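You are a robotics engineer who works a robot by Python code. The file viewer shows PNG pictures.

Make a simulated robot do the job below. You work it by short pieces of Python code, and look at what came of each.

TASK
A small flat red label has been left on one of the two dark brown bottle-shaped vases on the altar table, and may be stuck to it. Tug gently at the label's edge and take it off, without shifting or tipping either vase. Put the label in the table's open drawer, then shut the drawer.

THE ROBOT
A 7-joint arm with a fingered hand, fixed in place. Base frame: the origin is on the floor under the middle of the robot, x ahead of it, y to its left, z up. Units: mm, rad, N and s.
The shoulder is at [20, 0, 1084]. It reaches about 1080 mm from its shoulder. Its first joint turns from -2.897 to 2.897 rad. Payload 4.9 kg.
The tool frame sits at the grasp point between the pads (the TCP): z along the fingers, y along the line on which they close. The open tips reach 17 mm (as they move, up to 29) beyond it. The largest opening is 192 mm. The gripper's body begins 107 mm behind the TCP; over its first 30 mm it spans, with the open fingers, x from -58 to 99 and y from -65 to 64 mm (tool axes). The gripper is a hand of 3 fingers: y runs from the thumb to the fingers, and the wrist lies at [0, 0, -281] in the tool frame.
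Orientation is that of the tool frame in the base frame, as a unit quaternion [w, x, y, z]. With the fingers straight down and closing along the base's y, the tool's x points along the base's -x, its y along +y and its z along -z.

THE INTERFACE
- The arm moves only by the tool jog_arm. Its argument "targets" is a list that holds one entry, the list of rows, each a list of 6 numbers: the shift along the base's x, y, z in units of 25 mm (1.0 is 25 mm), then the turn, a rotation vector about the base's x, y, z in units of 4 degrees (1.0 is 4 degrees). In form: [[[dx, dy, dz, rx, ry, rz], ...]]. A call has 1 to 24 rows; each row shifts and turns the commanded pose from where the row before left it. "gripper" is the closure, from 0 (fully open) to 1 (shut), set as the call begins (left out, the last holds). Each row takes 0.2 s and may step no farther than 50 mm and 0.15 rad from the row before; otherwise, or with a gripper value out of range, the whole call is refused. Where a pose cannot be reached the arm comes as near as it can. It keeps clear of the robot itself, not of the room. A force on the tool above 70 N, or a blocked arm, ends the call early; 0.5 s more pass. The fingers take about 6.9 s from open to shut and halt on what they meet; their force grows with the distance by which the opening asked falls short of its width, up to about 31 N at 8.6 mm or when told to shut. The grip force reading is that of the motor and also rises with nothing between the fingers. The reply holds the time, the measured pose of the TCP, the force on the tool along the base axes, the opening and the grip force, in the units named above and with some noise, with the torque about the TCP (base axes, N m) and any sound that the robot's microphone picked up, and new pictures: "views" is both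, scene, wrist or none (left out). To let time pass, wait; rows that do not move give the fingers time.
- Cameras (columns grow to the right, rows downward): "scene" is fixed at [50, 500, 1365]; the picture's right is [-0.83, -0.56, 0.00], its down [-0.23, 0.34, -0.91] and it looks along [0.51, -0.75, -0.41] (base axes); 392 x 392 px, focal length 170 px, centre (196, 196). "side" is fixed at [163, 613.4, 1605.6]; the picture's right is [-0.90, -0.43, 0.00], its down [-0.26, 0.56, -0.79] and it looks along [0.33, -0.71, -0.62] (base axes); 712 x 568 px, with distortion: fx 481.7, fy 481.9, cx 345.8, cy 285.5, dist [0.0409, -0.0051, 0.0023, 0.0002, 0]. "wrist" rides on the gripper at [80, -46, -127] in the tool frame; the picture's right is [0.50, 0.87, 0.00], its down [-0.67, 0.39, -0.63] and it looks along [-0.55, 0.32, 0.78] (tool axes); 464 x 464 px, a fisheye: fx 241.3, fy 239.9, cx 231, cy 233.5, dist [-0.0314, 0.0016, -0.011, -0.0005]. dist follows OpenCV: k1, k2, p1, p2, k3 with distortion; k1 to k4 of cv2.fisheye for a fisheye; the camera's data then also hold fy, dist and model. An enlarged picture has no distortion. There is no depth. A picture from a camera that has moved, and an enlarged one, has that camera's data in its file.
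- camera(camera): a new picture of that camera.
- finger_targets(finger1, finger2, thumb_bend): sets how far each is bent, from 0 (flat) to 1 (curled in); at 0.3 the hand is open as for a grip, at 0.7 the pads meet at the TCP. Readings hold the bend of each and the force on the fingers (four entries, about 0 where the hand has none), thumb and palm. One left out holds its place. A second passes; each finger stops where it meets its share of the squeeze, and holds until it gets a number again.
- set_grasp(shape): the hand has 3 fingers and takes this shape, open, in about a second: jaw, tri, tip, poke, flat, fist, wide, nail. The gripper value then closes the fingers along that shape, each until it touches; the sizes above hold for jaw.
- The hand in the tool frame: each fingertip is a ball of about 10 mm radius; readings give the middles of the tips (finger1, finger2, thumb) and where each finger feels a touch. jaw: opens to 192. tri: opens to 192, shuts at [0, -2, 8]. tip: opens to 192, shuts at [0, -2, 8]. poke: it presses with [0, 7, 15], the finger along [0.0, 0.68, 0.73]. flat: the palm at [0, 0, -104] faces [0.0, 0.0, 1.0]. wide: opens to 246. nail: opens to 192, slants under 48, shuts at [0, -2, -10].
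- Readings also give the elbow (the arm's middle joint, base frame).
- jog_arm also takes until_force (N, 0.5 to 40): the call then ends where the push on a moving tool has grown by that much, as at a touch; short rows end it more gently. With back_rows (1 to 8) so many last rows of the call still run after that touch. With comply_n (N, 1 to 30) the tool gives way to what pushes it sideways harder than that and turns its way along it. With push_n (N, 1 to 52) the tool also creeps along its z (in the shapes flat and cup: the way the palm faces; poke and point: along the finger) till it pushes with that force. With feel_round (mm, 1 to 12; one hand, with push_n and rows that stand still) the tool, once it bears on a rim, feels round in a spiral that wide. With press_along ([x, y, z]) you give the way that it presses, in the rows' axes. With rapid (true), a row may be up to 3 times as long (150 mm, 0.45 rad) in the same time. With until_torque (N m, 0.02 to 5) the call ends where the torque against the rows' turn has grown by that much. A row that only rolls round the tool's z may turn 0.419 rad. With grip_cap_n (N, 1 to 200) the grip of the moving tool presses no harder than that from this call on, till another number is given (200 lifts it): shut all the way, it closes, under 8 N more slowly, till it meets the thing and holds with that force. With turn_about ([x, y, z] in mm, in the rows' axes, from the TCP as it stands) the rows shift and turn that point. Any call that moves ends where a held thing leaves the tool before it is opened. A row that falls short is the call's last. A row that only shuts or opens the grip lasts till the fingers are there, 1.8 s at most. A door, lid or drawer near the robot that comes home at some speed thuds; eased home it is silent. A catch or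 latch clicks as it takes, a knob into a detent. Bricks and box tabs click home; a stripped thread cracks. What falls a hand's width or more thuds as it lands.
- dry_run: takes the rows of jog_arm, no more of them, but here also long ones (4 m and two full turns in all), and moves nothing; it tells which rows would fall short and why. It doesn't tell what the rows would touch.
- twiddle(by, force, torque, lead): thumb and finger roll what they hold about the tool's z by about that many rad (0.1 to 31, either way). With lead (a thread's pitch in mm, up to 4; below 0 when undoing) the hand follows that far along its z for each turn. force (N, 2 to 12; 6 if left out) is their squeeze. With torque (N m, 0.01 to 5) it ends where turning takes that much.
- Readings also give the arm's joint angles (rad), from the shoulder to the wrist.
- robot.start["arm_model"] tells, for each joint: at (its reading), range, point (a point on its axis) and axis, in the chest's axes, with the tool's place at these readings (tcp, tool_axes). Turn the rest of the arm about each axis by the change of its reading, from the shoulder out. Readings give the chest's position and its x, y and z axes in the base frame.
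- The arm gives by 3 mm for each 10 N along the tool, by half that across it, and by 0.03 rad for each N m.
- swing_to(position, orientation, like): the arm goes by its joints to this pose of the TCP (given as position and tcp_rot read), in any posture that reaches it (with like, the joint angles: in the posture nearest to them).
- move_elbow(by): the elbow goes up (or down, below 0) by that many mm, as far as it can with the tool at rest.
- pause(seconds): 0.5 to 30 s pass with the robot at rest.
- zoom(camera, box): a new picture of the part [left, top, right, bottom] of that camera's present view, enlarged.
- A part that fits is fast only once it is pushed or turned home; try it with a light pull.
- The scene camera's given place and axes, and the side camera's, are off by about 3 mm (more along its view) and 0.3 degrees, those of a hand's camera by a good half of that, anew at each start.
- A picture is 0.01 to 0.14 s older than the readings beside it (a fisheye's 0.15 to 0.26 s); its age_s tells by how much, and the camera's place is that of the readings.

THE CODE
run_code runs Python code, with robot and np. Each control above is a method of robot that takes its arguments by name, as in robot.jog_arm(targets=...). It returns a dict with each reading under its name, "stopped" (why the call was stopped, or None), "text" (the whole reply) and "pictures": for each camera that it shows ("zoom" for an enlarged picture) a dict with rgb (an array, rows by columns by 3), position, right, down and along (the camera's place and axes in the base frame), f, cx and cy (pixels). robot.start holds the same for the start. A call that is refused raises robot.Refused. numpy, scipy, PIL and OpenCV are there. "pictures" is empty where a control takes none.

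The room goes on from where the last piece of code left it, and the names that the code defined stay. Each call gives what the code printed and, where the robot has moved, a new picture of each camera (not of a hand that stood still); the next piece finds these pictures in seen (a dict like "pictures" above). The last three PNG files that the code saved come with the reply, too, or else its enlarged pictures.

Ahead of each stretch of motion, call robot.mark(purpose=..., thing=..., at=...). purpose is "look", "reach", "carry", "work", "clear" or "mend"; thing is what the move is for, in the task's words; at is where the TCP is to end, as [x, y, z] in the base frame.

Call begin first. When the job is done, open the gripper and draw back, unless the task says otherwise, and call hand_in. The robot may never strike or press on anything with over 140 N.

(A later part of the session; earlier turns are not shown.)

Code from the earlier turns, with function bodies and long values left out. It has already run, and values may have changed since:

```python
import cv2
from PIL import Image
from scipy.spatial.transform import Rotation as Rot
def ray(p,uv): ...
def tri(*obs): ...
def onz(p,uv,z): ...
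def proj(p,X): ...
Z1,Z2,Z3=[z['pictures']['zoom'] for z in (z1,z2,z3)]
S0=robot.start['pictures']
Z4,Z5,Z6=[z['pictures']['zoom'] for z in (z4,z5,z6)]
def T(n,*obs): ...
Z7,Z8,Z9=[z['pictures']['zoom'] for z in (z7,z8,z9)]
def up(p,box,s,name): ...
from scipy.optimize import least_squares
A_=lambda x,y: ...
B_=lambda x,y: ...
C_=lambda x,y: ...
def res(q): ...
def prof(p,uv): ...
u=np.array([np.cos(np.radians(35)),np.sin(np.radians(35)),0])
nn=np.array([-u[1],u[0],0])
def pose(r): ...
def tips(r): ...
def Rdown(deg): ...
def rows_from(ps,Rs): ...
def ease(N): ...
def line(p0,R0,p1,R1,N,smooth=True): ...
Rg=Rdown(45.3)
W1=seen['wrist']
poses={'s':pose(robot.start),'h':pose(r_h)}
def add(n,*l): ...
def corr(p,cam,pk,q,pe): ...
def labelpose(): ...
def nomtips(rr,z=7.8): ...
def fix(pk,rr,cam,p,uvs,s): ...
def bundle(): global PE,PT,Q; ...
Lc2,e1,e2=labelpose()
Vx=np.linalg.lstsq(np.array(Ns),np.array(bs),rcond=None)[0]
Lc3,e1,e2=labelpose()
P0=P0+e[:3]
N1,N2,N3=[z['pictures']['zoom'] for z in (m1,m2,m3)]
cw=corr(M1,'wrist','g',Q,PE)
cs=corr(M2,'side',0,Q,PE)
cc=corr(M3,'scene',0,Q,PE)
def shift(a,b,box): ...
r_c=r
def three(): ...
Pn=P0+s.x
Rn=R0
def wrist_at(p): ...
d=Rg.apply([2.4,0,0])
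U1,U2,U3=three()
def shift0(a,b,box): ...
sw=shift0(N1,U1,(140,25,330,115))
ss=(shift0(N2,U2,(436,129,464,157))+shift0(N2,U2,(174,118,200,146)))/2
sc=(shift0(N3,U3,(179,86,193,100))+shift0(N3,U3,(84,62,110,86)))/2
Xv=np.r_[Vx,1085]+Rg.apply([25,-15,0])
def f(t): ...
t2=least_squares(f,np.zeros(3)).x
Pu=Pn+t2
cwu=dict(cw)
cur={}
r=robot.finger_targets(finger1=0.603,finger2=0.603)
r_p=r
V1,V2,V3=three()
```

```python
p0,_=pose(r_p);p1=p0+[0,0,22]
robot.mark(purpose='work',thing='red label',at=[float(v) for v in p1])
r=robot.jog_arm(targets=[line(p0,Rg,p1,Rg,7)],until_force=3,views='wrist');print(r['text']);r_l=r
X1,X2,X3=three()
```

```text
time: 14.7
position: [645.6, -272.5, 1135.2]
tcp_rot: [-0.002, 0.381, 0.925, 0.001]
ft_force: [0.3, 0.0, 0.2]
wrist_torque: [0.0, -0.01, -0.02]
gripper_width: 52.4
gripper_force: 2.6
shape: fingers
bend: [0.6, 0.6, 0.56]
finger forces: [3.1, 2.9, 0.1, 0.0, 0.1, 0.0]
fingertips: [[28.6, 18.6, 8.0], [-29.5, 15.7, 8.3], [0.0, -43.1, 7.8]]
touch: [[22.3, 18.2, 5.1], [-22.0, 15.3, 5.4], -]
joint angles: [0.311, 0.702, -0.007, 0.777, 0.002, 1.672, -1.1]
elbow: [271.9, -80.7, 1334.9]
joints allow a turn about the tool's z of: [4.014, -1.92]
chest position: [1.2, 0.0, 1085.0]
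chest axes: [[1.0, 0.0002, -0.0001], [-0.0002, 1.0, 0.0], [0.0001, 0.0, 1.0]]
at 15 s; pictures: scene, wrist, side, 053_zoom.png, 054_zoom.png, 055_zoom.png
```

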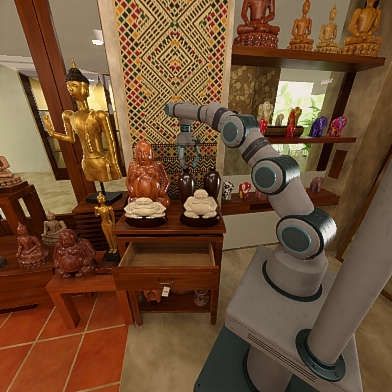

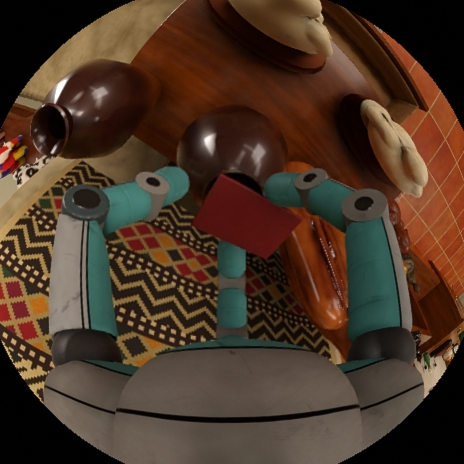

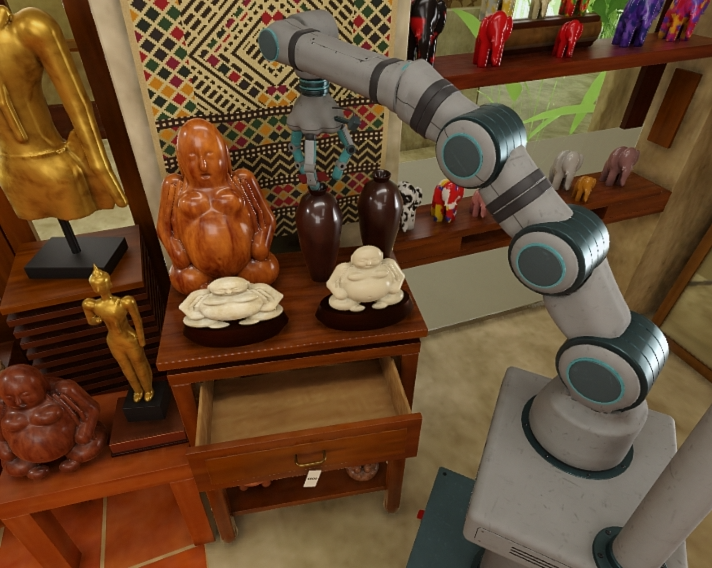

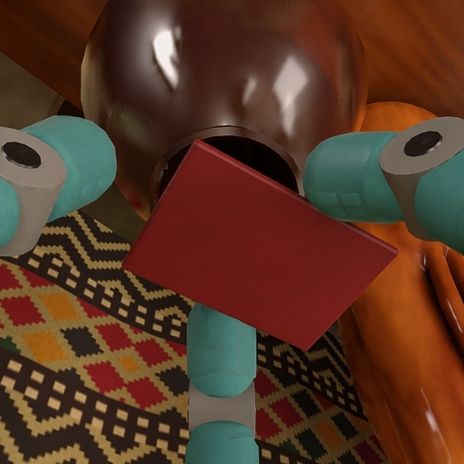

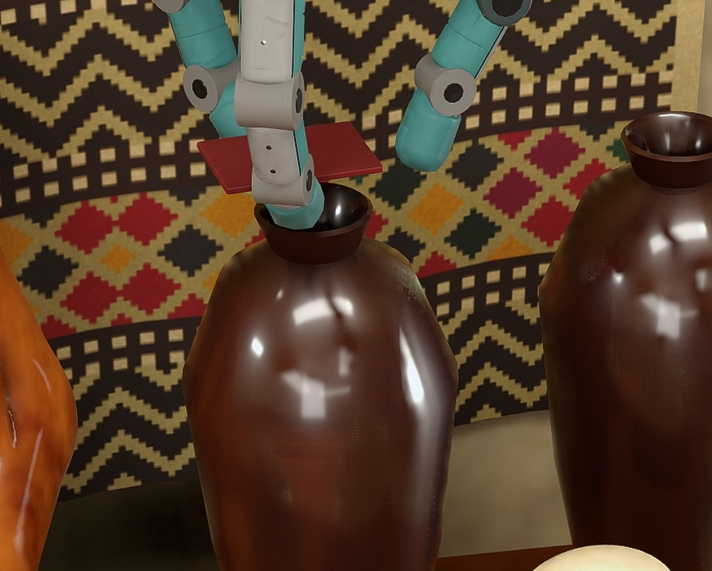

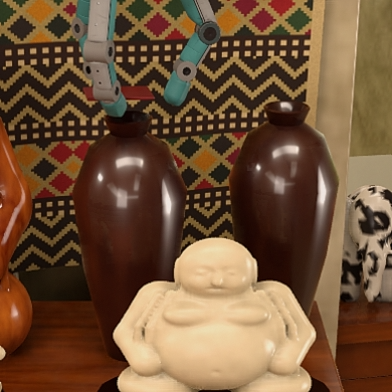

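```python
def labelquad(p):
    im=cv2.GaussianBlur(p['rgb'],(0,0),0.8).astype(float);R_,G_,B__=im[...,0],im[...,1],im[...,2]
    m=((R_>70)&(R_>2.6*G_)&(B__>0.72*G_)).astype(np.uint8)
    m=cv2.morphologyEx(m,cv2.MORPH_OPEN,np.ones((3,3),np.uint8))
    n,lab,st,ce=cv2.connectedComponentsWithStats(m);i=1+np.argmax(st[1:,4]);M=cv2.moments((lab==i).astype(np.uint8))
    return st[i,4],ce[i],np.degrees(.5*np.arctan2(2*M['mu11'],M['mu20']-M['mu02']))
import time
for nme,p in (('U',U1),('V',V1),('X',X1)): print(nme,labelquad(p))
print('full',labelquad(r_l['pictures']['wrist']),labelquad(seen['wrist']))
for i in range(2):
    z=robot.zoom(camera='wrist',box=[150,130,320,300]);print(labelquad(z['pictures']['zoom']))
c=robot.camera(camera='wrist');print(c['text'],labelquad(c['pictures']['wrist']))
za=robot.zoom(camera='wrist',box=[245,155,325,235]);zb=robot.zoom(camera='wrist',box=[190,205,270,285])
```

```text
U (np.int32(28167), array([257.01, 253.72]), np.float64(18.61311628595859))
V (np.int32(28928), array([255.97, 249.01]), np.float64(20.254325314864168))
X (np.int32(29401), array([253.96, 249.78]), np.float64(22.76863063341771))
full (np.int32(4651), array([244.03, 217.53]), np.float64(24.55272782913148)) (np.int32(4616), array([243.96, 217.6 ]), np.float64(24.79512924272172))
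(np.int32(29456), array([253.8 , 249.72]), np.float64(22.604657461369552))
(np.int32(29490), array([253.76, 249.79]), np.float64(22.530454389481097))
taken (np.int32(4469), array([243.58, 217.7 ]), np.float64(26.622197914782863))
at 15 s; pictures: 058_zoom.png, 060_zoom.png, 061_zoom.png
```

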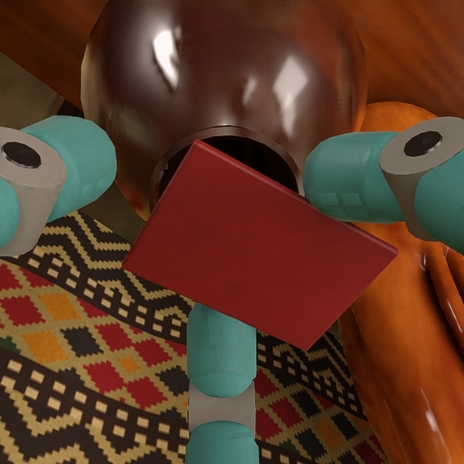

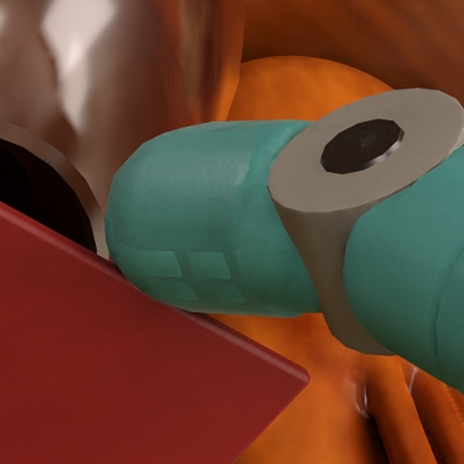

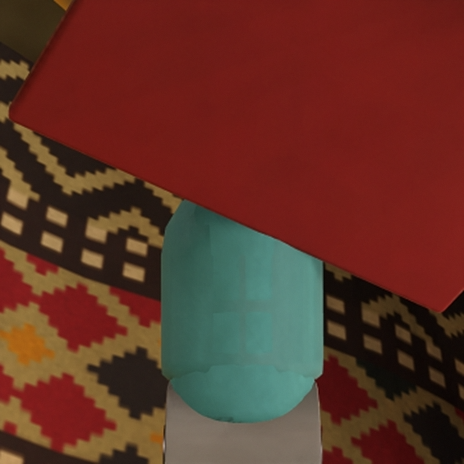

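```python
c4=corr(Z4,'side',0,Q,PE);c5=corr(Z5,'wrist','s',Q,PE);c6=corr(Z6,'scene',0,Q,PE)
O=np.r_[Vx,0]
def tf(X): return np.array([(X-O)@u,(X-O)@nn,X[2]])
def ft(a,b,z): return O+a*u+b*nn+np.array([0,0,z])
for k in ('tabFR','drFR','drFL','drFRlow','handle'): print(k,tf(PT[k]))
for z in (630,645,660,675):
    print(z,'side L',tf(onz(c4,(150,196),z))[:2],tf(onz(c4,(143,343),z))[:2],'wrist L',tf(onz(c5,(156,362),z))[:2],tf(onz(c5,(205,358),z))[:2],'front',tf(onz(c5,(226,175),z))[:2],'scene L',tf(onz(c6,(110,137),z))[:2],tf(onz(c6,(91,192),z))[:2],'side R',tf(onz(c4,(587,276),z))[:2],'scene R',tf(onz(c6,(317,136),z))[:2])
def TT(n,*o):
    X,e=tri(*o);print(n,tf(X),e)
TT('inner wall top left front',(c4,(117,346)),(c5,(215,394)))
TT('inner wall top right front',(c4,(613,272)),(c5,(254,171)))
c7=corr(Z7,'side',0,Q,PE);c8=corr(Z8,'wrist','s',Q,PE);c9=corr(Z9,'scene',0,Q,PE)
TT('ivory1 head',(c7,(524,338)),(c9,(280,208)),(c8,(378,153)))
TT('ivory2 head',(c7,(220,400)),(c9,(95,229)),(c8,(377,295)))
cW1=corr(W1,'wrist','h',Q,PE)
TT('tabFL',(c4,(16,154)),(c6,(33,88)))
ya=robot.zoom(camera='side',box=[150,330,290,500]);yb=robot.zoom(camera='wrist',box=[255,200,335,280]);yc=robot.zoom(camera='side',box=[330,310,450,480])
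```

```text
tabFR [-215.36  239.35  845.85]
drFR [-157.5   411.42  758.49]
drFL [324.89 410.79 759.08]
drFRlow [-156.76  411.3   618.15]
handle [ 83.43 440.13 700.05]
630 side L [305.8  115.19] [305.35 303.74] wrist L [303.33 281.19] [300.58 389.36] front [-99.66 384.88] scene L [311.54 119.94] [301.45 273.5 ] side R [-141.08  302.81] scene R [-142.66  120.75]
645 side L [302.77 128.84] [302.34 314.5 ] wrist L [290.56 278.65] [287.87 384.79] front [-104.88  380.4 ] scene L [304.24 137.33] [294.35 287.77] side R [-137.25  313.58] scene R [-140.74  138.12]
660 side L [299.75 142.49] [299.32 325.26] wrist L [277.8  276.11] [275.15 380.23] front [-110.1   375.91] scene L [296.94 154.71] [287.26 302.04] side R [-133.42  324.35] scene R [-138.81  155.49]
675 side L [296.72 156.14] [296.3  336.01] wrist L [265.03 273.57] [262.44 375.66] front [-115.32  371.43] scene L [289.65 172.1 ] [280.17 316.31] side R [-129.58  335.12] scene R [-136.89  172.86]
inner wall top left front [303.86 384.5  742.76] [0.9 0.9]
inner wall top right front [-138.94  387.84  745.64] [3.64 3.64]
ivory1 head [ -92.05  182.65 1019.51] [14.1  12.6  26.47]
ivory2 head [200.36 187.75 980.7 ] [19.01 15.62 34.31]
tabFL [381.38 242.8  847.58] [0.02 0.02]
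at 15 s; pictures: 062_zoom.png, 063_zoom.png, 064_zoom.png
```

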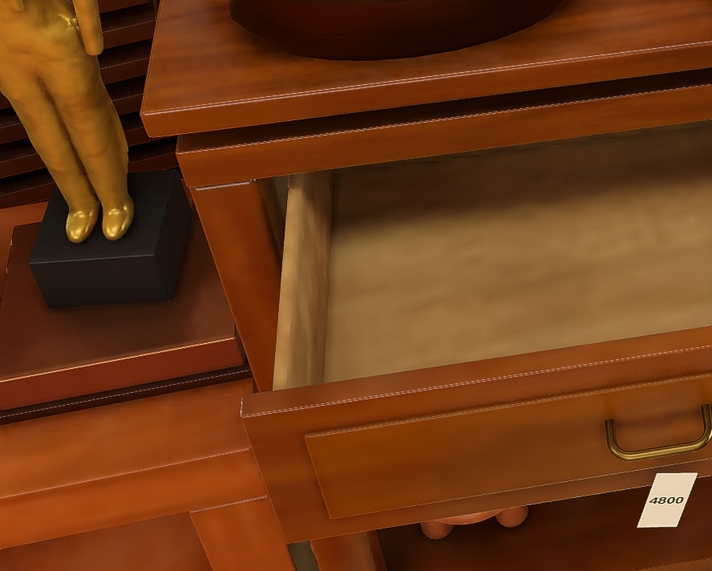

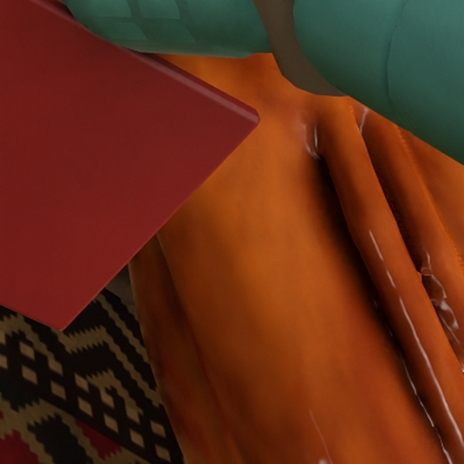

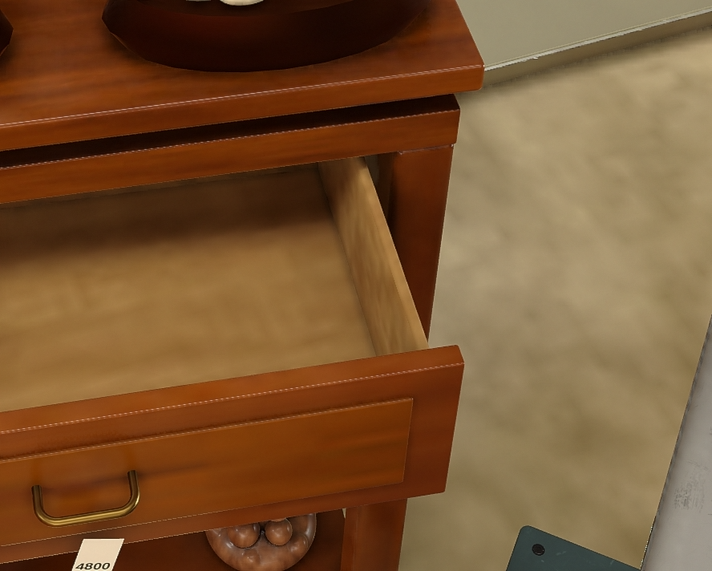

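```python
cya=corr(ya['pictures']['zoom'],'side',0,Q,PE);cyc=corr(yc['pictures']['zoom'],'side',0,Q,PE)
TT('rail top R',(cyc,(460,111)),(c6,(359,105)));TT('rail low R',(cyc,(456,142)),(c6,(357,121)));TT('top low R',(cyc,(482,88)),(c6,(365,96)));TT('top R',(cyc,(484,63)),(c6,(367,86)))
TT('rail top L',(cya,(177,154)),(c6,(47,108)));TT('rail low L',(cya,(184,187)),(c6,(51,123)))
def onu(p,uv,uu):
    o,d=ray(p,uv);return tf(o+d*(uu-(o-O)@u)/(d@u))
def onn(p,uv,n0):
    o,d=ray(p,uv);return tf(o+d*(n0-(o-O)@nn)/(d@nn))
for n0 in (220,230,240): print(n0,onn(cyc,(456,142),n0),onn(c6,(357,121),n0),onn(cya,(184,187),n0),onn(c6,(51,123),n0),onn(c5,(147,138),n0))
cwf=wrist_at(W1);cwf.update({k:W1[k] for k in('fy','dist','model')})
for nme,a,b,dv in (('f1K',(366,201),(298,151),[.866,.5,0]),('tK',(98,201),(490,56),[0,-1,0]),('f1D',(311,177),(310,234),[.866,.5,0])):
    X,e=tri((cwf,a),(cs,b));x=Rn.inv().apply(X-Pn);print(nme,x,x@dv,e)
def hand(opened=False):
    S=[]
    for ang,rt,rd,rk in ((30,33.5,52,69),(150,33.5,52,69),(270,43,54,77)):
        if opened and ang!=270: rt,rd,rk=42,59,73
        dv=np.array([np.cos(np.radians(ang)),np.sin(np.radians(ang)),0]);lv=np.array([-dv[1],dv[0],0])
        J=[dv*rt+[0,0,8],dv*rd+[0,0,-9],dv*rk+[0,0,-49],dv*52+[0,0,-106]]
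        for a,b in zip(J[:-1],J[1:]):
            for k in np.linspace(0,1,6): S.append(np.r_[a+(b-a)*k,11.5])
        for sg in(-1,1): S.append(np.r_[J[2]+sg*6*lv,13])
    for ang in range(30,390,60):
        dv=np.array([np.cos(np.radians(ang)),np.sin(np.radians(ang)),0])
        for rr,z,ro in((52,-114,13),(50,-128,13),(38,-145,16),(22,-165,16)): S.append(np.r_[dv*rr+[0,0,z],ro])
    S+= [np.r_[84,-48,-138,22],np.r_[0,0,-190,36],np.r_[0,0,-230,45],np.r_[0,0,-281,65]]
    return np.array(S)
BOX=[(-200,241,824,847),(-200,232,765,815),(385,397,600,746),(397,412,618,760),(-200,400,600,631),(120,228,847,1035)]
def clear(S,R,n0,z0,floor=False):
    X=R.apply(S[:,:3]);n_=X@nn+n0;z_=X[:,2]+z0;out=[]
    for i,(a,b,c,d) in enumerate(BOX):
        if i==4 and not floor: continue
        out.append((np.hypot(np.maximum(np.maximum(a-n_,n_-b),0),np.maximum(np.maximum(c-z_,z_-d),0))-S[:,3]).min())
    return min(out)
def Rlean(psi,th): return Rot.from_rotvec(-u*np.radians(th))*Rdown(psi)
print(Rlean(45,15).apply([0,0,1])@nn)
S=hand(True);ns=np.arange(220,420,2.)
for psi in (35,45,55,65,80,95,110,125):
    for th in (0,10,20,30):
        R=Rlean(psi,th);o=[]
        for z in (655,670,690,710,730,760,800):
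            c=[clear(S,R,n0,z) for n0 in ns];i=int(np.argmax(c));o.append('%d:%4.1f'%(ns[i],c[i]))
        print(psi,th,o)
```

```text
rail top R [-203.75  238.31  802.28] [1.18 1.18]
rail low R [-206.05  229.11  759.75] [1.01 1.01]
top low R [-212.38  247.8   830.5 ] [0.4 0.4]
top R [-216.09  237.75  844.47] [0.36 0.36]
rail top L [374.31 226.64 790.84] [0.34 0.34]
rail low L [381.09 213.64 744.96] [0.76 0.76]
220 [-210.42  220.    750.69] [-207.24  220.    751.52] [379.51 220.   750.98] [376.79 220.   750.93] [-231.    220.    866.36]
230 [-206.36  230.    761.61] [-205.14  230.    759.69] [376.06 230.   761.9 ] [371.17 230.   759.1 ] [-211.22  230.    790.57]
240 [-202.29  240.    772.53] [-203.03  240.    767.85] [372.61 240.   772.82] [365.56 240.   767.27] [-191.45  240.    714.77]
f1K [ 66.9   25.05 -47.8 ] 70.45942930004576 [0.66 0.66]
tK [ 11.49 -71.18 -48.37] 71.1805250476041 [0.58 0.58]
f1D [52.91 18.5  -7.17] 55.07185882056414 [0.43 0.43]
-0.2588190451025208
35 0 ['300: 5.8', '300: 5.8', '302: 2.9', '312: 1.7', '316: 4.0', '326: 9.6', '344:23.8']
35 10 ['274: 1.1', '290: 8.3', '294: 3.1', '300:-1.7', '306: 4.3', '318: 7.7', '334:25.5']
35 20 ['246:-7.0', '298:-5.7', '290: 1.0', '292: 1.0', '292: 1.5', '310:10.5', '324:26.4']
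35 30 ['228:-7.6', '284:-8.3', '288:-3.8', '284: 5.1', '286: 2.8', '296: 8.3', '318:25.4']
45 0 ['298: 3.4', '298: 3.4', '300: 0.4', '306: 2.4', '310: 5.2', '320:11.2', '340:25.0']
45 10 ['280: 4.7', '284: 9.9', '288: 4.3', '294:-1.4', '300: 4.6', '314: 8.4', '330:26.4']
45 20 ['252:-1.3', '262: 0.9', '286: 2.9', '286: 1.6', '288: 2.0', '304:10.6', '318:26.1']
45 30 ['230:-1.1', '236:-6.0', '288:-7.5', '278: 5.7', '282: 4.3', '290: 8.7', '418:25.3']
55 0 ['298: 1.1', '386: 2.2', '386: 2.2', '386: 2.2', '308: 2.8', '314:13.2', '334:27.1']
55 10 ['284: 7.7', '284: 7.7', '286: 5.7', '386: 1.8', '296: 7.0', '306:10.8', '324:28.4']
55 20 ['258: 3.9', '264: 9.9', '280: 6.7', '282: 4.7', '282: 5.3', '298:12.2', '312:27.0']
55 30 ['236: 3.7', '240: 2.9', '262:-1.0', '274: 7.5', '278: 6.3', '286:10.0', '418:28.3']
65 0 ['298: 1.0', '388: 6.5', '388: 6.5', '388: 6.5', '388: 6.5', '310:16.1', '328:30.4']
65 10 ['284: 7.6', '284: 7.6', '286: 5.0', '390: 5.6', '294: 7.6', '302:14.7', '318:30.4']
65 20 ['266:11.1', '270:15.1', '276:10.6', '278: 8.6', '278: 8.7', '294:14.5', '308:30.1']
65 30 ['242: 9.0', '246:11.7', '266:10.0', '270:10.4', '272:10.8', '280:12.7', '418:28.7']
80 0 ['298: 1.9', '298: 1.9', '384: 0.4', '306: 0.8', '310: 3.8', '318:10.7', '338:25.4']
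80 10 ['284: 8.5', '284: 8.5', '288: 4.5', '384:-0.9', '300: 4.5', '312: 8.6', '328:26.4']
80 20 ['270:15.8', '274:13.3', '284: 3.3', '286: 1.5', '286: 2.5', '304: 9.8', '314:26.5']
80 30 ['250:15.4', '258: 9.6', '276: 3.2', '278: 4.9', '278: 6.7', '290: 8.1', '418:27.0']
95 0 ['300: 5.8', '300: 5.8', '304: 1.8', '314:-0.1', '318: 2.0', '326: 8.4', '348:22.9']
95 10 ['286:11.8', '290: 8.0', '296: 2.2', '302:-3.7', '308: 2.9', '322: 6.4', '336:24.4']
95 20 ['276:14.3', '282: 9.3', '292:-0.6', '294:-1.0', '294: 0.3', '312: 9.0', '324:26.4']
95 30 ['258:10.6', '270: 4.9', '282: 1.2', '284: 3.2', '286: 4.2', '298: 6.5', '316:26.8']
110 0 ['306:10.1', '308: 8.1', '312: 4.1', '322: 1.8', '326: 3.8', '334: 9.4', '418:24.7']
110 10 ['294:12.1', '300: 8.5', '306: 2.5', '414:-0.2', '316: 4.7', '330: 8.4', '344:25.4']
110 20 ['276: 8.3', '286: 5.7', '302: 0.7', '302: 0.7', '304: 3.1', '320:11.4', '332:29.5']
110 30 ['260: 5.8', '270:-0.3', '286:-1.9', '292: 5.7', '294: 5.0', '306:10.2', '324:30.6']
125 0 ['316:14.0', '318:11.1', '320: 9.0', '328: 6.9', '332:10.0', '340:12.7', '416:28.5']
125 10 ['294:10.4', '306:11.0', '314: 6.9', '410: 5.8', '324:11.7', '336:13.8', '348:29.3']
125 20 ['276: 6.2', '412: 4.6', '308: 6.4', '308: 7.4', '312:10.2', '328:17.5', '340:34.4']
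125 30 ['260: 4.0', '410:-0.8', '412: 2.7', '298: 9.7', '302: 9.9', '314:17.8', '332:36.6']
at 15 s; pictures: none, as the robot has not moved
```

```python
from scipy.interpolate import CubicSpline
def curve(pts,R0,R1,N,r0=0.,r1=1.):
    pts=np.array(pts,float);d=np.r_[0,np.cumsum(np.linalg.norm(np.diff(pts,axis=0),axis=1))];cs_=CubicSpline(d/d[-1],pts,bc_type='natural')
    s_=ease(N);ps=cs_(s_);rv=(R1*R0.inv()).as_rotvec();k=np.clip((np.linspace(0,1,N+1)-r0)/(r1-r0),0,1);k=k*k*(3-2*k)
    Rs=[Rot.from_rotvec(rv*j)*R0 for j in k];return rows_from(ps,Rs),ps,Rs
Rd=Rlean(65,22)
p0=np.array([645.7,-271.0,1135.5])
rows,ps,Rs=curve([p0,ft(20,120,1150),ft(55,265,1095),ft(78,338,950),ft(83,326,850),ft(83,308,800)],Rg,Rd,22,0.1,0.9)
for p,R in zip(ps,Rs): t=tf(p);print(t,round(clear(S,R,t[1],t[2])),end='; ')
dr=robot.dry_run(targets=[rows]);print(dr['text'])
if 'every row is in reach' in dr['text']:
    robot.mark(purpose='carry',thing='red label',at=[float(v) for v in ft(83,266,670)])
    r=robot.jog_arm(targets=[rows],views='wrist');print(r['text']);r_d=r;print(tf(pose(r)[0]))
```

```text
[  -3.48    1.44 1135.5 ] 110; [  -2.82    4.93 1136.21] 108; [  -0.92   14.95 1138.23] 104; [   2.1    30.88 1141.33] 99; [   6.16   52.06 1145.03] 94; [  11.25   77.89 1148.44] 93; [  17.39  107.79 1150.17] 94; [  24.68  141.18 1148.33] 91; [  32.95  176.9  1141.35] 83; [  41.76  213.1  1128.32] 72; [  50.51  247.67 1108.61] 57; [  58.54  278.43 1082.04] 38; [  65.44  303.66 1049.58] 38; [  71.12  322.36 1013.42] 51; [ 75.58 334.02 975.89] 62; [ 78.87 338.7  939.23] 70; [ 81.1  337.49 905.17] 71; [ 82.42 332.51 874.84] 62; [ 83.01 325.72 849.07] 50; [ 83.14 318.77 828.38] 42; [ 83.09 313.03 813.  ] 36; [ 83.02 309.3  803.35] 30; [ 83. 308. 800.] 29; every row is in reach
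fingertips at the last pose, as now bent (base frame): [[524.0, 53.0, 779.0], [575.0, 30.0, 799.0], [522.0, -11.0, 800.0]]
time: 19.6
position: [541.4, 29.3, 799.3]
tcp_rot: [0.139, 0.214, 0.959, -0.126]
ft_force: [0.5, 0.0, -0.5]
wrist_torque: [0.0, 0.0, 0.01]
gripper_width: 52.5
gripper_force: 3.6
shape: fingers
bend: [0.6, 0.6, 0.56]
finger forces: [3.1, 3.0, 0.0, 0.0, 0.0, 0.0]
fingertips: [[30.5, 17.3, 8.5], [-30.4, 17.8, 7.6], [0.0, -43.1, 7.8]]
touch: [[21.8, 18.0, 5.9], [-21.9, 17.1, 5.0], -]
joint angles: [-0.353, 0.122, 0.623, 1.824, -0.695, 0.586, -0.19]
elbow: [186.1, 60.7, 1368.8]
joints allow a turn about the tool's z of: [3.316, -2.793]
chest position: [1.2, 0.0, 1085.0]
chest axes: [[1.0, 0.0002, -0.0001], [-0.0002, 1.0, -0.0001], [0.0001, 0.0001, 1.0]]
[ 83.33 307.25 799.3 ]
at 20 s; pictures: scene, wrist, side
```

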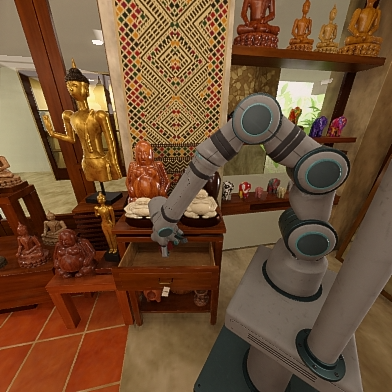

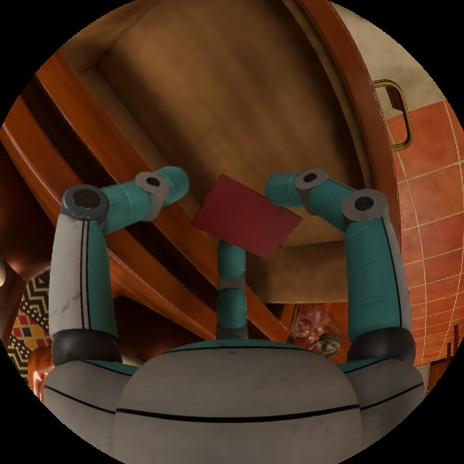

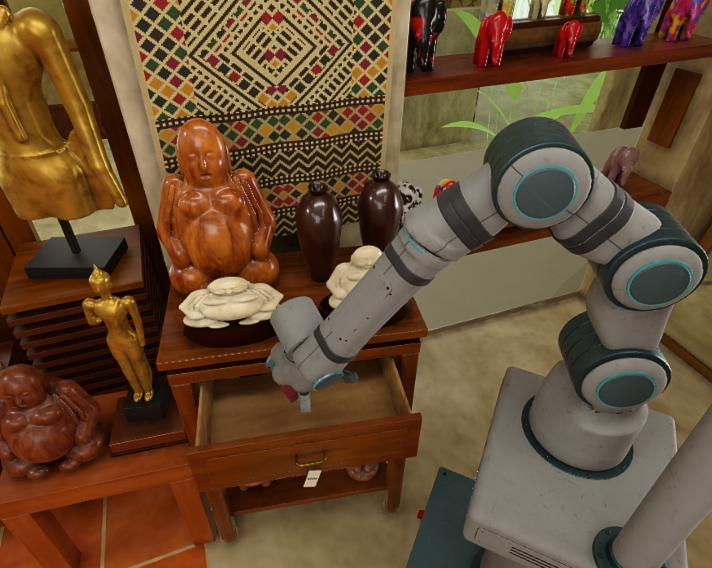

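```python
poses['d']=pose(r_d);Wd=seen['wrist'];cd=corr(Wd,'wrist','d',Q,{})
def overlay(p,c,lines,name,sc=2):
    im=cv2.resize(((p['rgb']/255.)**0.65*255).astype(np.uint8),None,fx=sc,fy=sc,interpolation=cv2.INTER_CUBIC)
    for a,b,col in lines:
        for q in proj(c,[ft(*(np.array(a)+(np.array(b)-a)*k)) for k in np.linspace(0,1,30)]): cv2.circle(im,(int((q[0]+.5)*sc),int((q[1]+.5)*sc)),1,col,-1)
    Image.fromarray(im).save(name)
g,b_,y_=(0,255,0),(0,200,255),(255,255,0)
LN=[((-141,385,631),(304,385,631),g),((-141,120,631),(304,120,631),g),((-141,120,631),(-141,385,631),g),((304,120,631),(304,385,631),g),((-141,385,745),(304,385,745),b_),((-157,397,759),(325,397,759),y_),((-157,411,759),(325,411,759),y_),((-215,241,846),(381,241,846),y_),((-205,229,760),(375,229,760),b_)]
overlay(Wd,cd,LN,'a.png')
wa=robot.zoom(camera='side',box=[220,260,400,430])['pictures']['zoom'];wb=robot.zoom(camera='scene',box=[120,185,210,275])['pictures']['zoom']
Image.fromarray(wa['rgb']).save('b.png');Image.fromarray(wb['rgb']).save('c.png')
am=robot.start['arm_model']
def fk(q):
    Rm=Rot.identity();t=np.zeros(3);out=[]
    for i in range(7):
        pt=Rm.apply(am['point'][i])+t;ax=Rm.apply(am['axis'][i]);out.append((pt+[1.1,0,1085],ax))
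        Ri=Rot.from_rotvec(ax*(q[i]-am['at'][i]));t=Ri.apply(t-pt)+pt;Rm=Ri*Rm
    return out,Rm.apply(am['tcp'])+t+[1.1,0,1085],Rm*Rot.from_matrix(np.array(am['tool_axes']).T)
o,tp,tR=fk(r_d['joint angles']);print(tp,tf(o[5][0]),o[5][1]@u,o[5][1]@nn,o[5][1][2])
```

```text
[541.37  29.77 800.38] [  83.27  410.66 1061.92] -0.32460830638466687 0.8799432019733318 -0.3469769858751424
at 20 s; pictures: a.png, b.png, c.png
```

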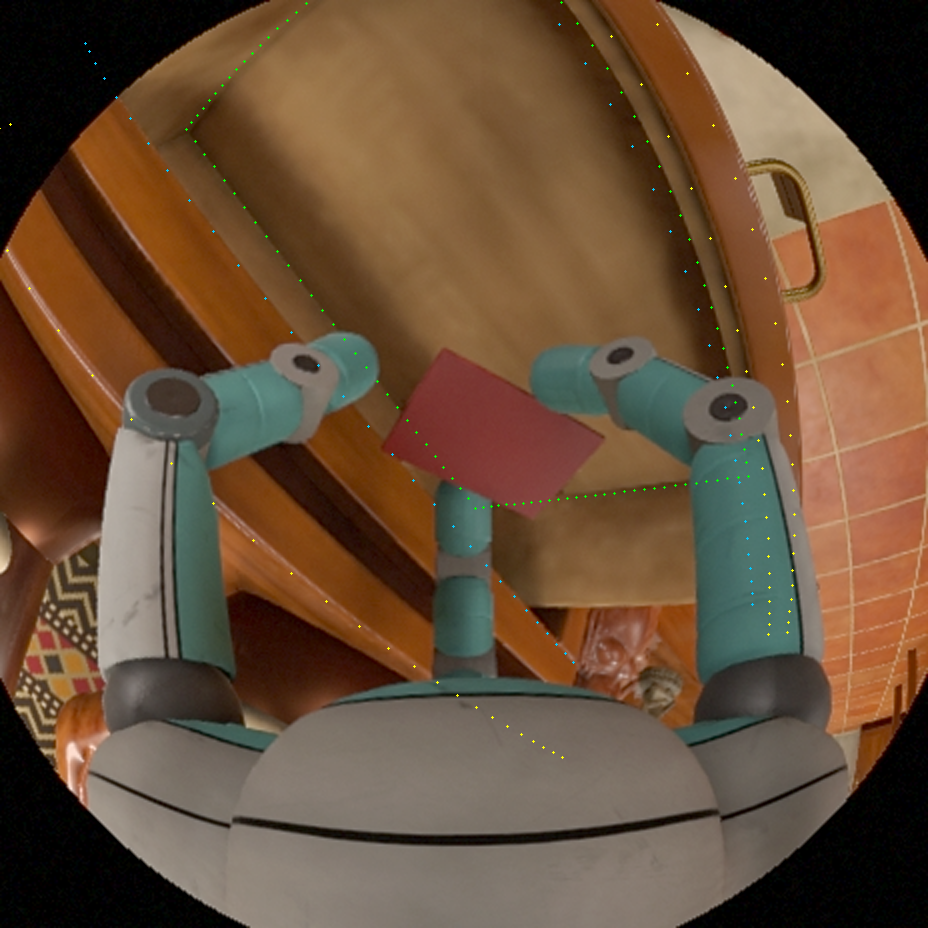

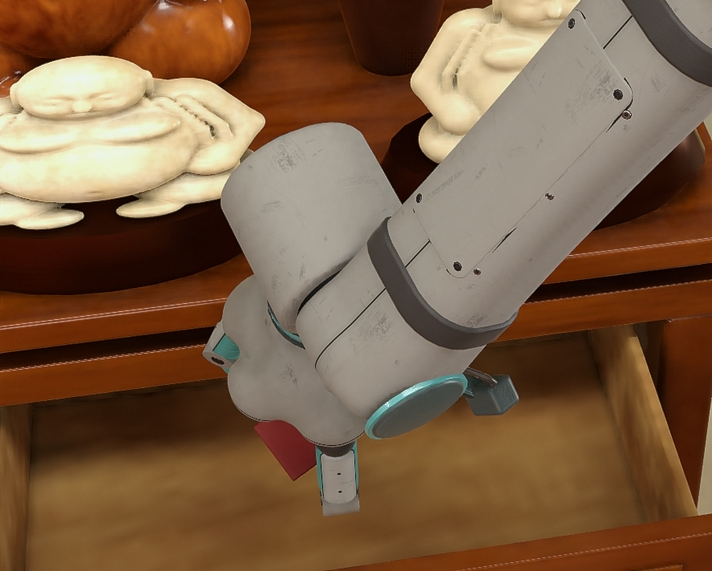

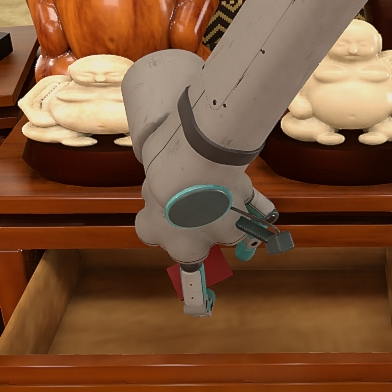

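```python
BOX[2]=(398,414,600,746);BOX[3]=(399,416,618,761)
rows,ps,Rs=curve([ft(83,308,800),ft(83,295,760),ft(83,284,725),ft(83,278,692),ft(83,275,670)],Rd,Rd,11)
for p,R in zip(ps,Rs): t=tf(p);print(round(clear(S,R,t[1],t[2],True),1),end='; ')
dr=robot.dry_run(targets=[rows]);print(dr['text'])
if 'every row is in reach' in dr['text']:
    r=robot.jog_arm(targets=[rows],views='wrist');print(r['text']);r_e=r;print(tf(pose(r)[0]),[tf(t) for t in tips(r)])
```

```text
30.0; 28.7; 25.4; 20.1; 12.5; 10.2; 14.4; 13.7; 12.8; 16.0; 7.5; 4.3; every row is in reach
fingertips at the last pose, as now bent (base frame): [[543.0, 27.0, 649.0], [594.0, 4.0, 668.0], [541.0, -38.0, 670.0]]
time: 22.0
position: [559.3, 2.5, 668.7]
tcp_rot: [0.139, 0.214, 0.959, -0.126]
ft_force: [0.8, -0.2, 0.6]
wrist_torque: [-0.07, 0.04, 0.04]
gripper_width: 52.5
gripper_force: 3.2
shape: fingers
bend: [0.6, 0.6, 0.56]
finger forces: [3.2, 3.0, 0.1, 0.1, 0.0, 0.0]
fingertips: [[30.5, 17.3, 8.5], [-30.4, 17.8, 7.6], [0.0, -43.1, 7.8]]
touch: [[22.5, 18.6, 6.2], [-21.6, 17.3, 4.7], -]
joint angles: [-0.255, 0.346, 0.826, 1.6, -1.009, 0.419, 0.066]
elbow: [257.9, 60.8, 1285.9]
joints allow a turn about the tool's z of: [3.316, -3.316]
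chest position: [1.2, 0.0, 1085.0]
chest axes: [[1.0, 0.0002, -0.0001], [-0.0002, 1.0, 0.0], [0.0001, 0.0, 1.0]]
[ 82.62 275.03 668.7 ] [array([ 82.47, 304.5 , 647.88]), array([113.19, 255.96, 668.13]), array([ 45.24, 252.21, 669.3 ])]
at 22 s; pictures: scene, wrist, side
```

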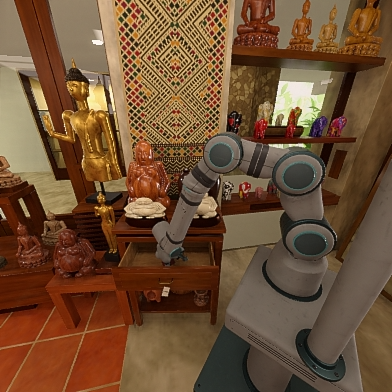

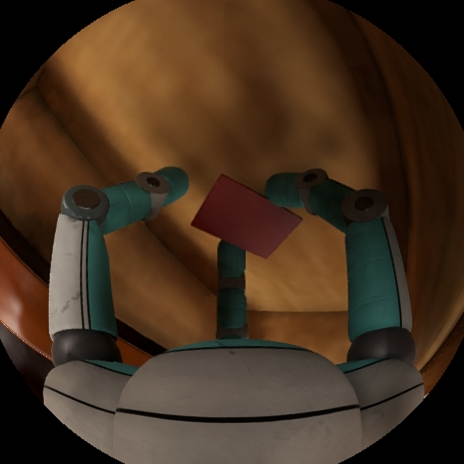

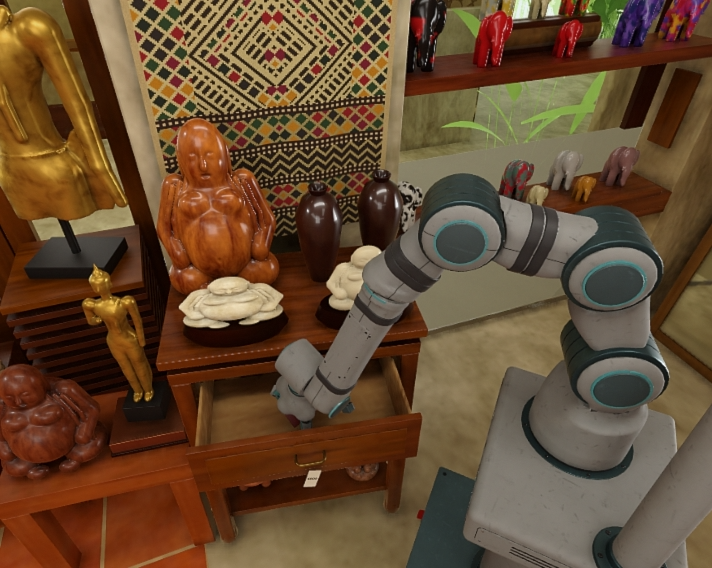

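```python
robot.mark(purpose='clear',thing='red label',at=[float(v) for v in ft(83,275,670)])
r=robot.finger_targets(finger1=0.55,finger2=0.55);print(r['text']);r_r=r
```

```text
time: 23.3
position: [559.3, 2.7, 669.1]
tcp_rot: [0.139, 0.214, 0.959, -0.126]
ft_force: [0.1, 0.0, -0.5]
mean force: [0.14, -0.11, 0.28]
wrist_torque: [-0.03, 0.0, -0.06]
gripper_width: 61.8
gripper_force: 0.0
shape: fingers
bend: [0.55, 0.55, 0.56]
finger forces: [0.0, 0.0, 0.0, 0.0, 0.1, 0.0]
fingertips: [[39.7, 22.8, 8.4], [-39.4, 22.5, 7.6], [0.0, -43.1, 7.8]]
joint angles: [-0.255, 0.344, 0.827, 1.6, -1.009, 0.419, 0.066]
elbow: [251.0, 60.7, 1288.0]
chest position: [1.2, 0.0, 1085.0]
chest axes: [[1.0, 0.0002, -0.0001], [-0.0002, 1.0, 0.0], [0.0001, 0.0, 1.0]]
at 23 s; pictures: scene, wrist, side
```

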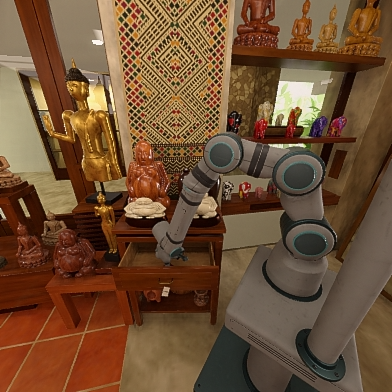

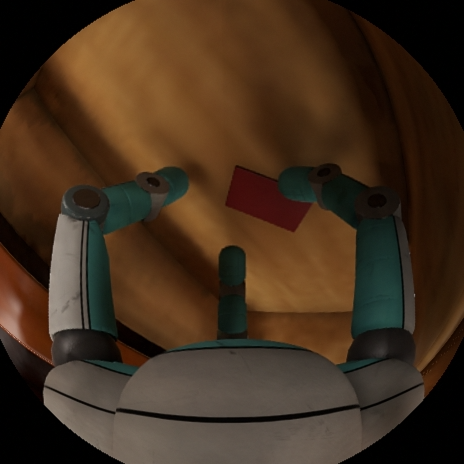

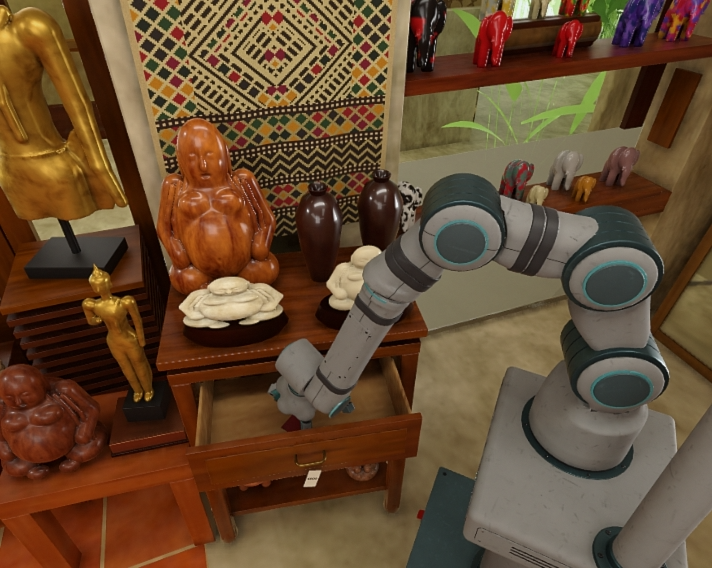

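```python
print('post',tri((S0['side'],(622,548)),(S0['scene'],(321,352))))
poses['r']=pose(r_r);cr=corr(seen['wrist'],'wrist','r',Q,{})
print('label',[tf(onz(cr,uv,633)) for uv in((236,166),(226,204),(294,232))])
Rp=Rlean(65,48)
rows,ps,Rs=curve([ft(83,275,670),ft(83,278,692),ft(82,285,725),ft(80,297,760),ft(72,325,805),ft(45,400,826),ft(20,458,785),ft(10,462,715)],Rd,Rp,22,0.42,0.95)
for p,R in zip(ps,Rs): t=tf(p);print(t.round(),round(clear(S,R,t[1],t[2],True),1),end='; ')
dr=robot.dry_run(targets=[rows+line(ft(10,462,715),Rp,ft(10,260,715),Rp,2,False)]);print(dr['text'])
```

```text
post (array([-145.94,  -32.85,  580.25]), array([0.72, 0.72]))
label [array([ 63.76, 275.61, 633.  ]), array([ 93.36, 247.55, 633.  ]), array([136.18, 291.24, 633.  ])]
[ 83. 275. 670.] 4.3; [ 83. 275. 672.] 6.6; [ 83. 276. 679.] 13.0; [ 83. 278. 689.] 14.4; [ 83. 280. 702.] 12.7; [ 82. 283. 719.] 15.6; [ 81. 289. 737.] 11.4; [ 80. 296. 757.] 9.2; [ 78. 305. 778.] 17.6; [ 74. 319. 798.] 20.8; [ 68. 337. 814.] 26.3; [ 60. 359. 824.] 27.8; [ 51. 384. 828.] 29.7; [ 42. 409. 824.] 32.8; [ 33. 431. 814.] 41.1; [ 25. 448. 800.] 33.9; [ 19. 459. 783.] 24.3; [ 16. 463. 766.] 17.5; [ 13. 464. 749.] 16.0; [ 12. 464. 735.] 15.7; [ 11. 463. 724.] 15.0; [ 10. 462. 717.] 14.4; [ 10. 462. 715.] 14.2; every row is in reach
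fingertips at the last pose, as now bent (base frame): [[494.0, -31.0, 675.0], [551.0, -47.0, 726.0], [489.0, -90.0, 725.0]]
at 23 s; pictures: scene, wrist, side
```

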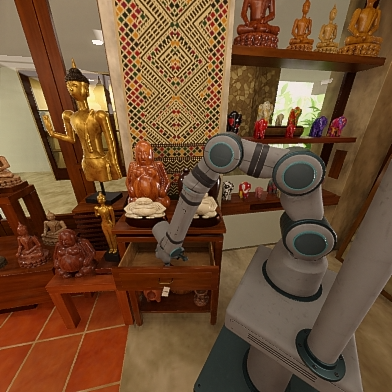

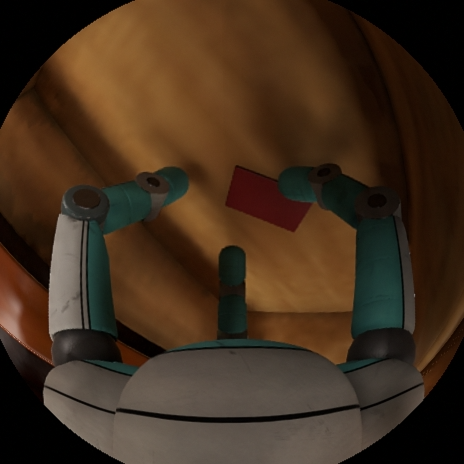

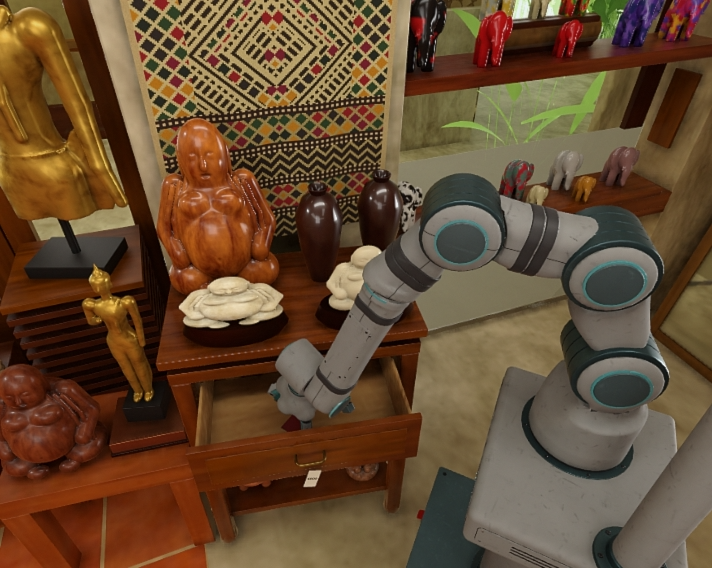

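```python
robot.mark(purpose='reach',thing='drawer',at=[float(v) for v in ft(10,462,715)])
r=robot.jog_arm(targets=[rows],gripper=1.0,grip_cap_n=15,views='wrist');print(r['text']);r_f=r;print(tf(pose(r)[0]),[tf(t) for t in tips(r)])
fa=robot.zoom(camera='side',box=[150,300,450,540])['pictures']['zoom']
```

```text
time: 28.2
position: [390.8, 114.5, 714.7]
tcp_rot: [0.299, 0.2, 0.893, -0.271]
ft_force: [-0.3, -0.1, -0.5]
wrist_torque: [0.01, -0.05, 0.07]
gripper_width: 0.3
gripper_force: 2.8
shape: jaw
bend: [0.7, 0.7, 0.7]
finger forces: [0.1, 0.0, 0.0, 0.1, 0.0, 0.0]
fingertips: [[9.0, 6.1, 8.3], [-9.3, 5.8, 8.4], [0.4, -7.3, 6.8]]
joint angles: [-0.922, 0.15, 0.991, 1.831, -1.126, 0.894, 0.846]
elbow: [145.5, 166.8, 1304.3]
joints allow a turn about the tool's z of: [2.269, -4.014]
chest position: [1.1, 0.1, 1085.0]
chest axes: [[1.0, 0.0002, 0.0], [-0.0002, 1.0, -0.0001], [0.0, 0.0001, 1.0]]
[  8.83 463.43 714.7 ] [array([  9.7 , 464.61, 701.1 ]), array([ 18.5 , 453.73, 712.89]), array([  2.31, 456.19, 712.52])]
at 28 s; pictures: scene, wrist, side, 078_zoom.png
```

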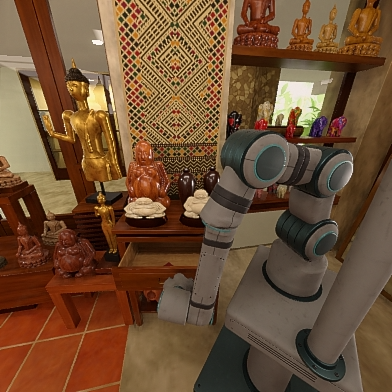

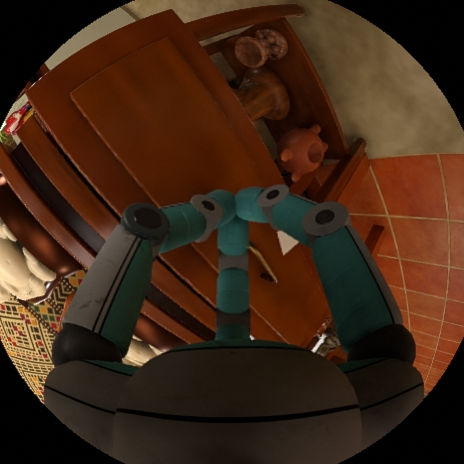

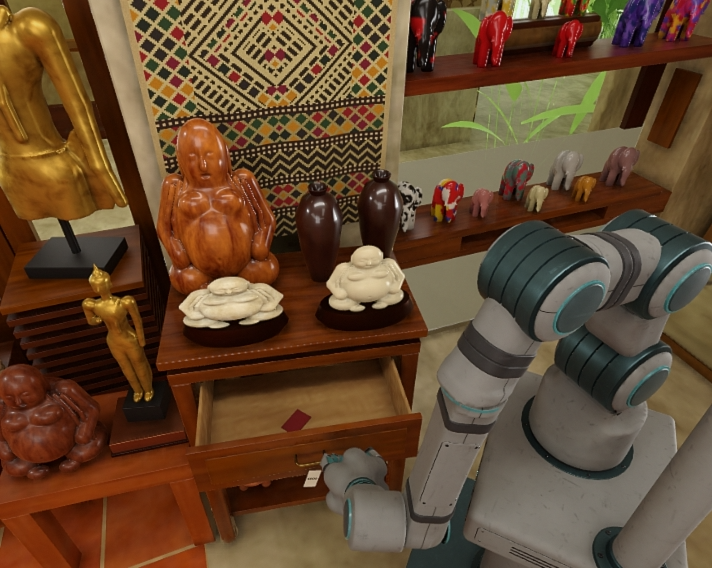

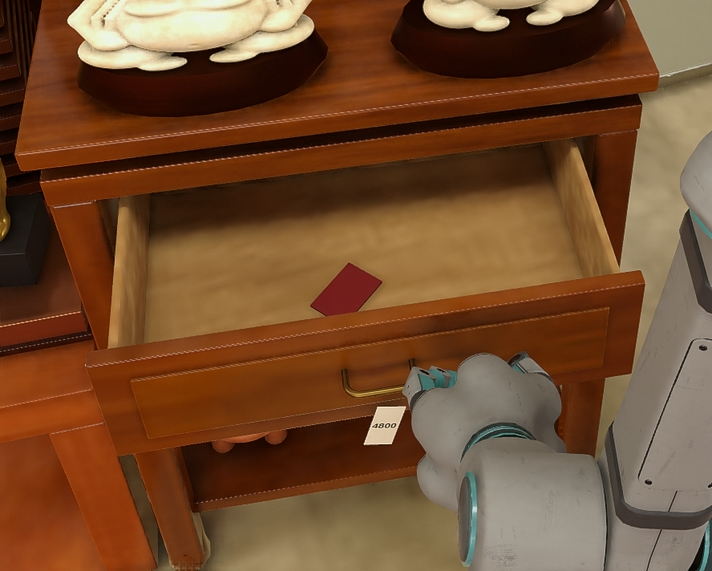

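```python
robot.mark(purpose='work',thing='drawer',at=[float(v) for v in ft(10,268,715)])
steps=[6,8,7,6,7,9,11,12,12,12,12,12,11,10,9,8,7,6]
r=robot.jog_arm(targets=[[list(-nn*k/25)+[0,0,0] for k in steps]]);print(r['text']);print(tf(pose(r)[0]))
if r['stopped'] is None and np.linalg.norm(r['ft_force'])<30:
    r=robot.jog_arm(targets=[[list(-nn*k/25)+[0,0,0] for k in [4,4,4,3,3]+[2]*18]],until_force=9);print(r['text']);print(tf(pose(r)[0]),[tf(t) for t in tips(r)])
r_s=r
fb=robot.zoom(camera='side',box=[150,300,450,540])['pictures']['zoom']
```

```text
time: 32.3
position: [486.7, -21.3, 713.4]
tcp_rot: [0.299, 0.2, 0.893, -0.271]
ft_force: [-0.7, -0.8, 0.4]
wrist_torque: [0.02, -0.04, 0.02]
gripper_width: 0.1
gripper_force: 14.8
shape: jaw
bend: [0.7, 0.7, 0.7]
finger forces: [0.0, 0.0, 0.1, 0.0, 0.0, 0.0]
fingertips: [[7.6, 5.7, 8.0], [-7.6, 6.6, 8.6], [0.4, -7.3, 6.8]]
joint angles: [-0.393, 0.106, 1.051, 1.815, -1.63, 0.806, 0.822]
elbow: [205.3, 74.3, 1301.4]
joints allow a turn about the tool's z of: [2.443, -4.014]
chest position: [1.1, 0.0, 1085.0]
chest axes: [[1.0, 0.0002, 0.0], [-0.0002, 1.0, -0.0001], [0.0, 0.0001, 1.0]]
[  9.5  297.18 713.4 ]
time: 37.0
position: [511.6, -55.9, 713.2]
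tcp_rot: [0.299, 0.2, 0.893, -0.271]
ft_force: [0.1, 0.8, -0.9]
wrist_torque: [0.0, 0.02, 0.0]
gripper_width: 0.1
gripper_force: 14.9
shape: jaw
bend: [0.7, 0.7, 0.7]
finger forces: [0.0, 0.0, 0.0, 0.0, 0.0, 0.1]
fingertips: [[6.7, 5.4, 8.2], [-7.4, 5.7, 7.7], [0.0, -6.1, 6.8]]
joint angles: [-0.265, 0.113, 1.063, 1.773, -1.735, 0.782, 0.794]
elbow: [218.3, 52.6, 1298.0]
joints allow a turn about the tool's z of: [2.443, -4.014]
chest position: [1.1, 0.0, 1085.0]
chest axes: [[1.0, 0.0002, 0.0], [-0.0002, 1.0, -0.0001], [0.0, 0.0001, 1.0]]
heard: thud
stopped in row 21: the force on the tool changed by as much as was asked; the commanded pose now lies on the row's line, as far along as the tool got
[ 10.05 254.55 713.2 ] [array([ 11.44, 254.23, 701.4 ]), array([ 18.69, 246.45, 710.68]), array([  4.77, 247.49, 710.84])]
at 37 s; pictures: scene, wrist, side, 082_zoom.png
```

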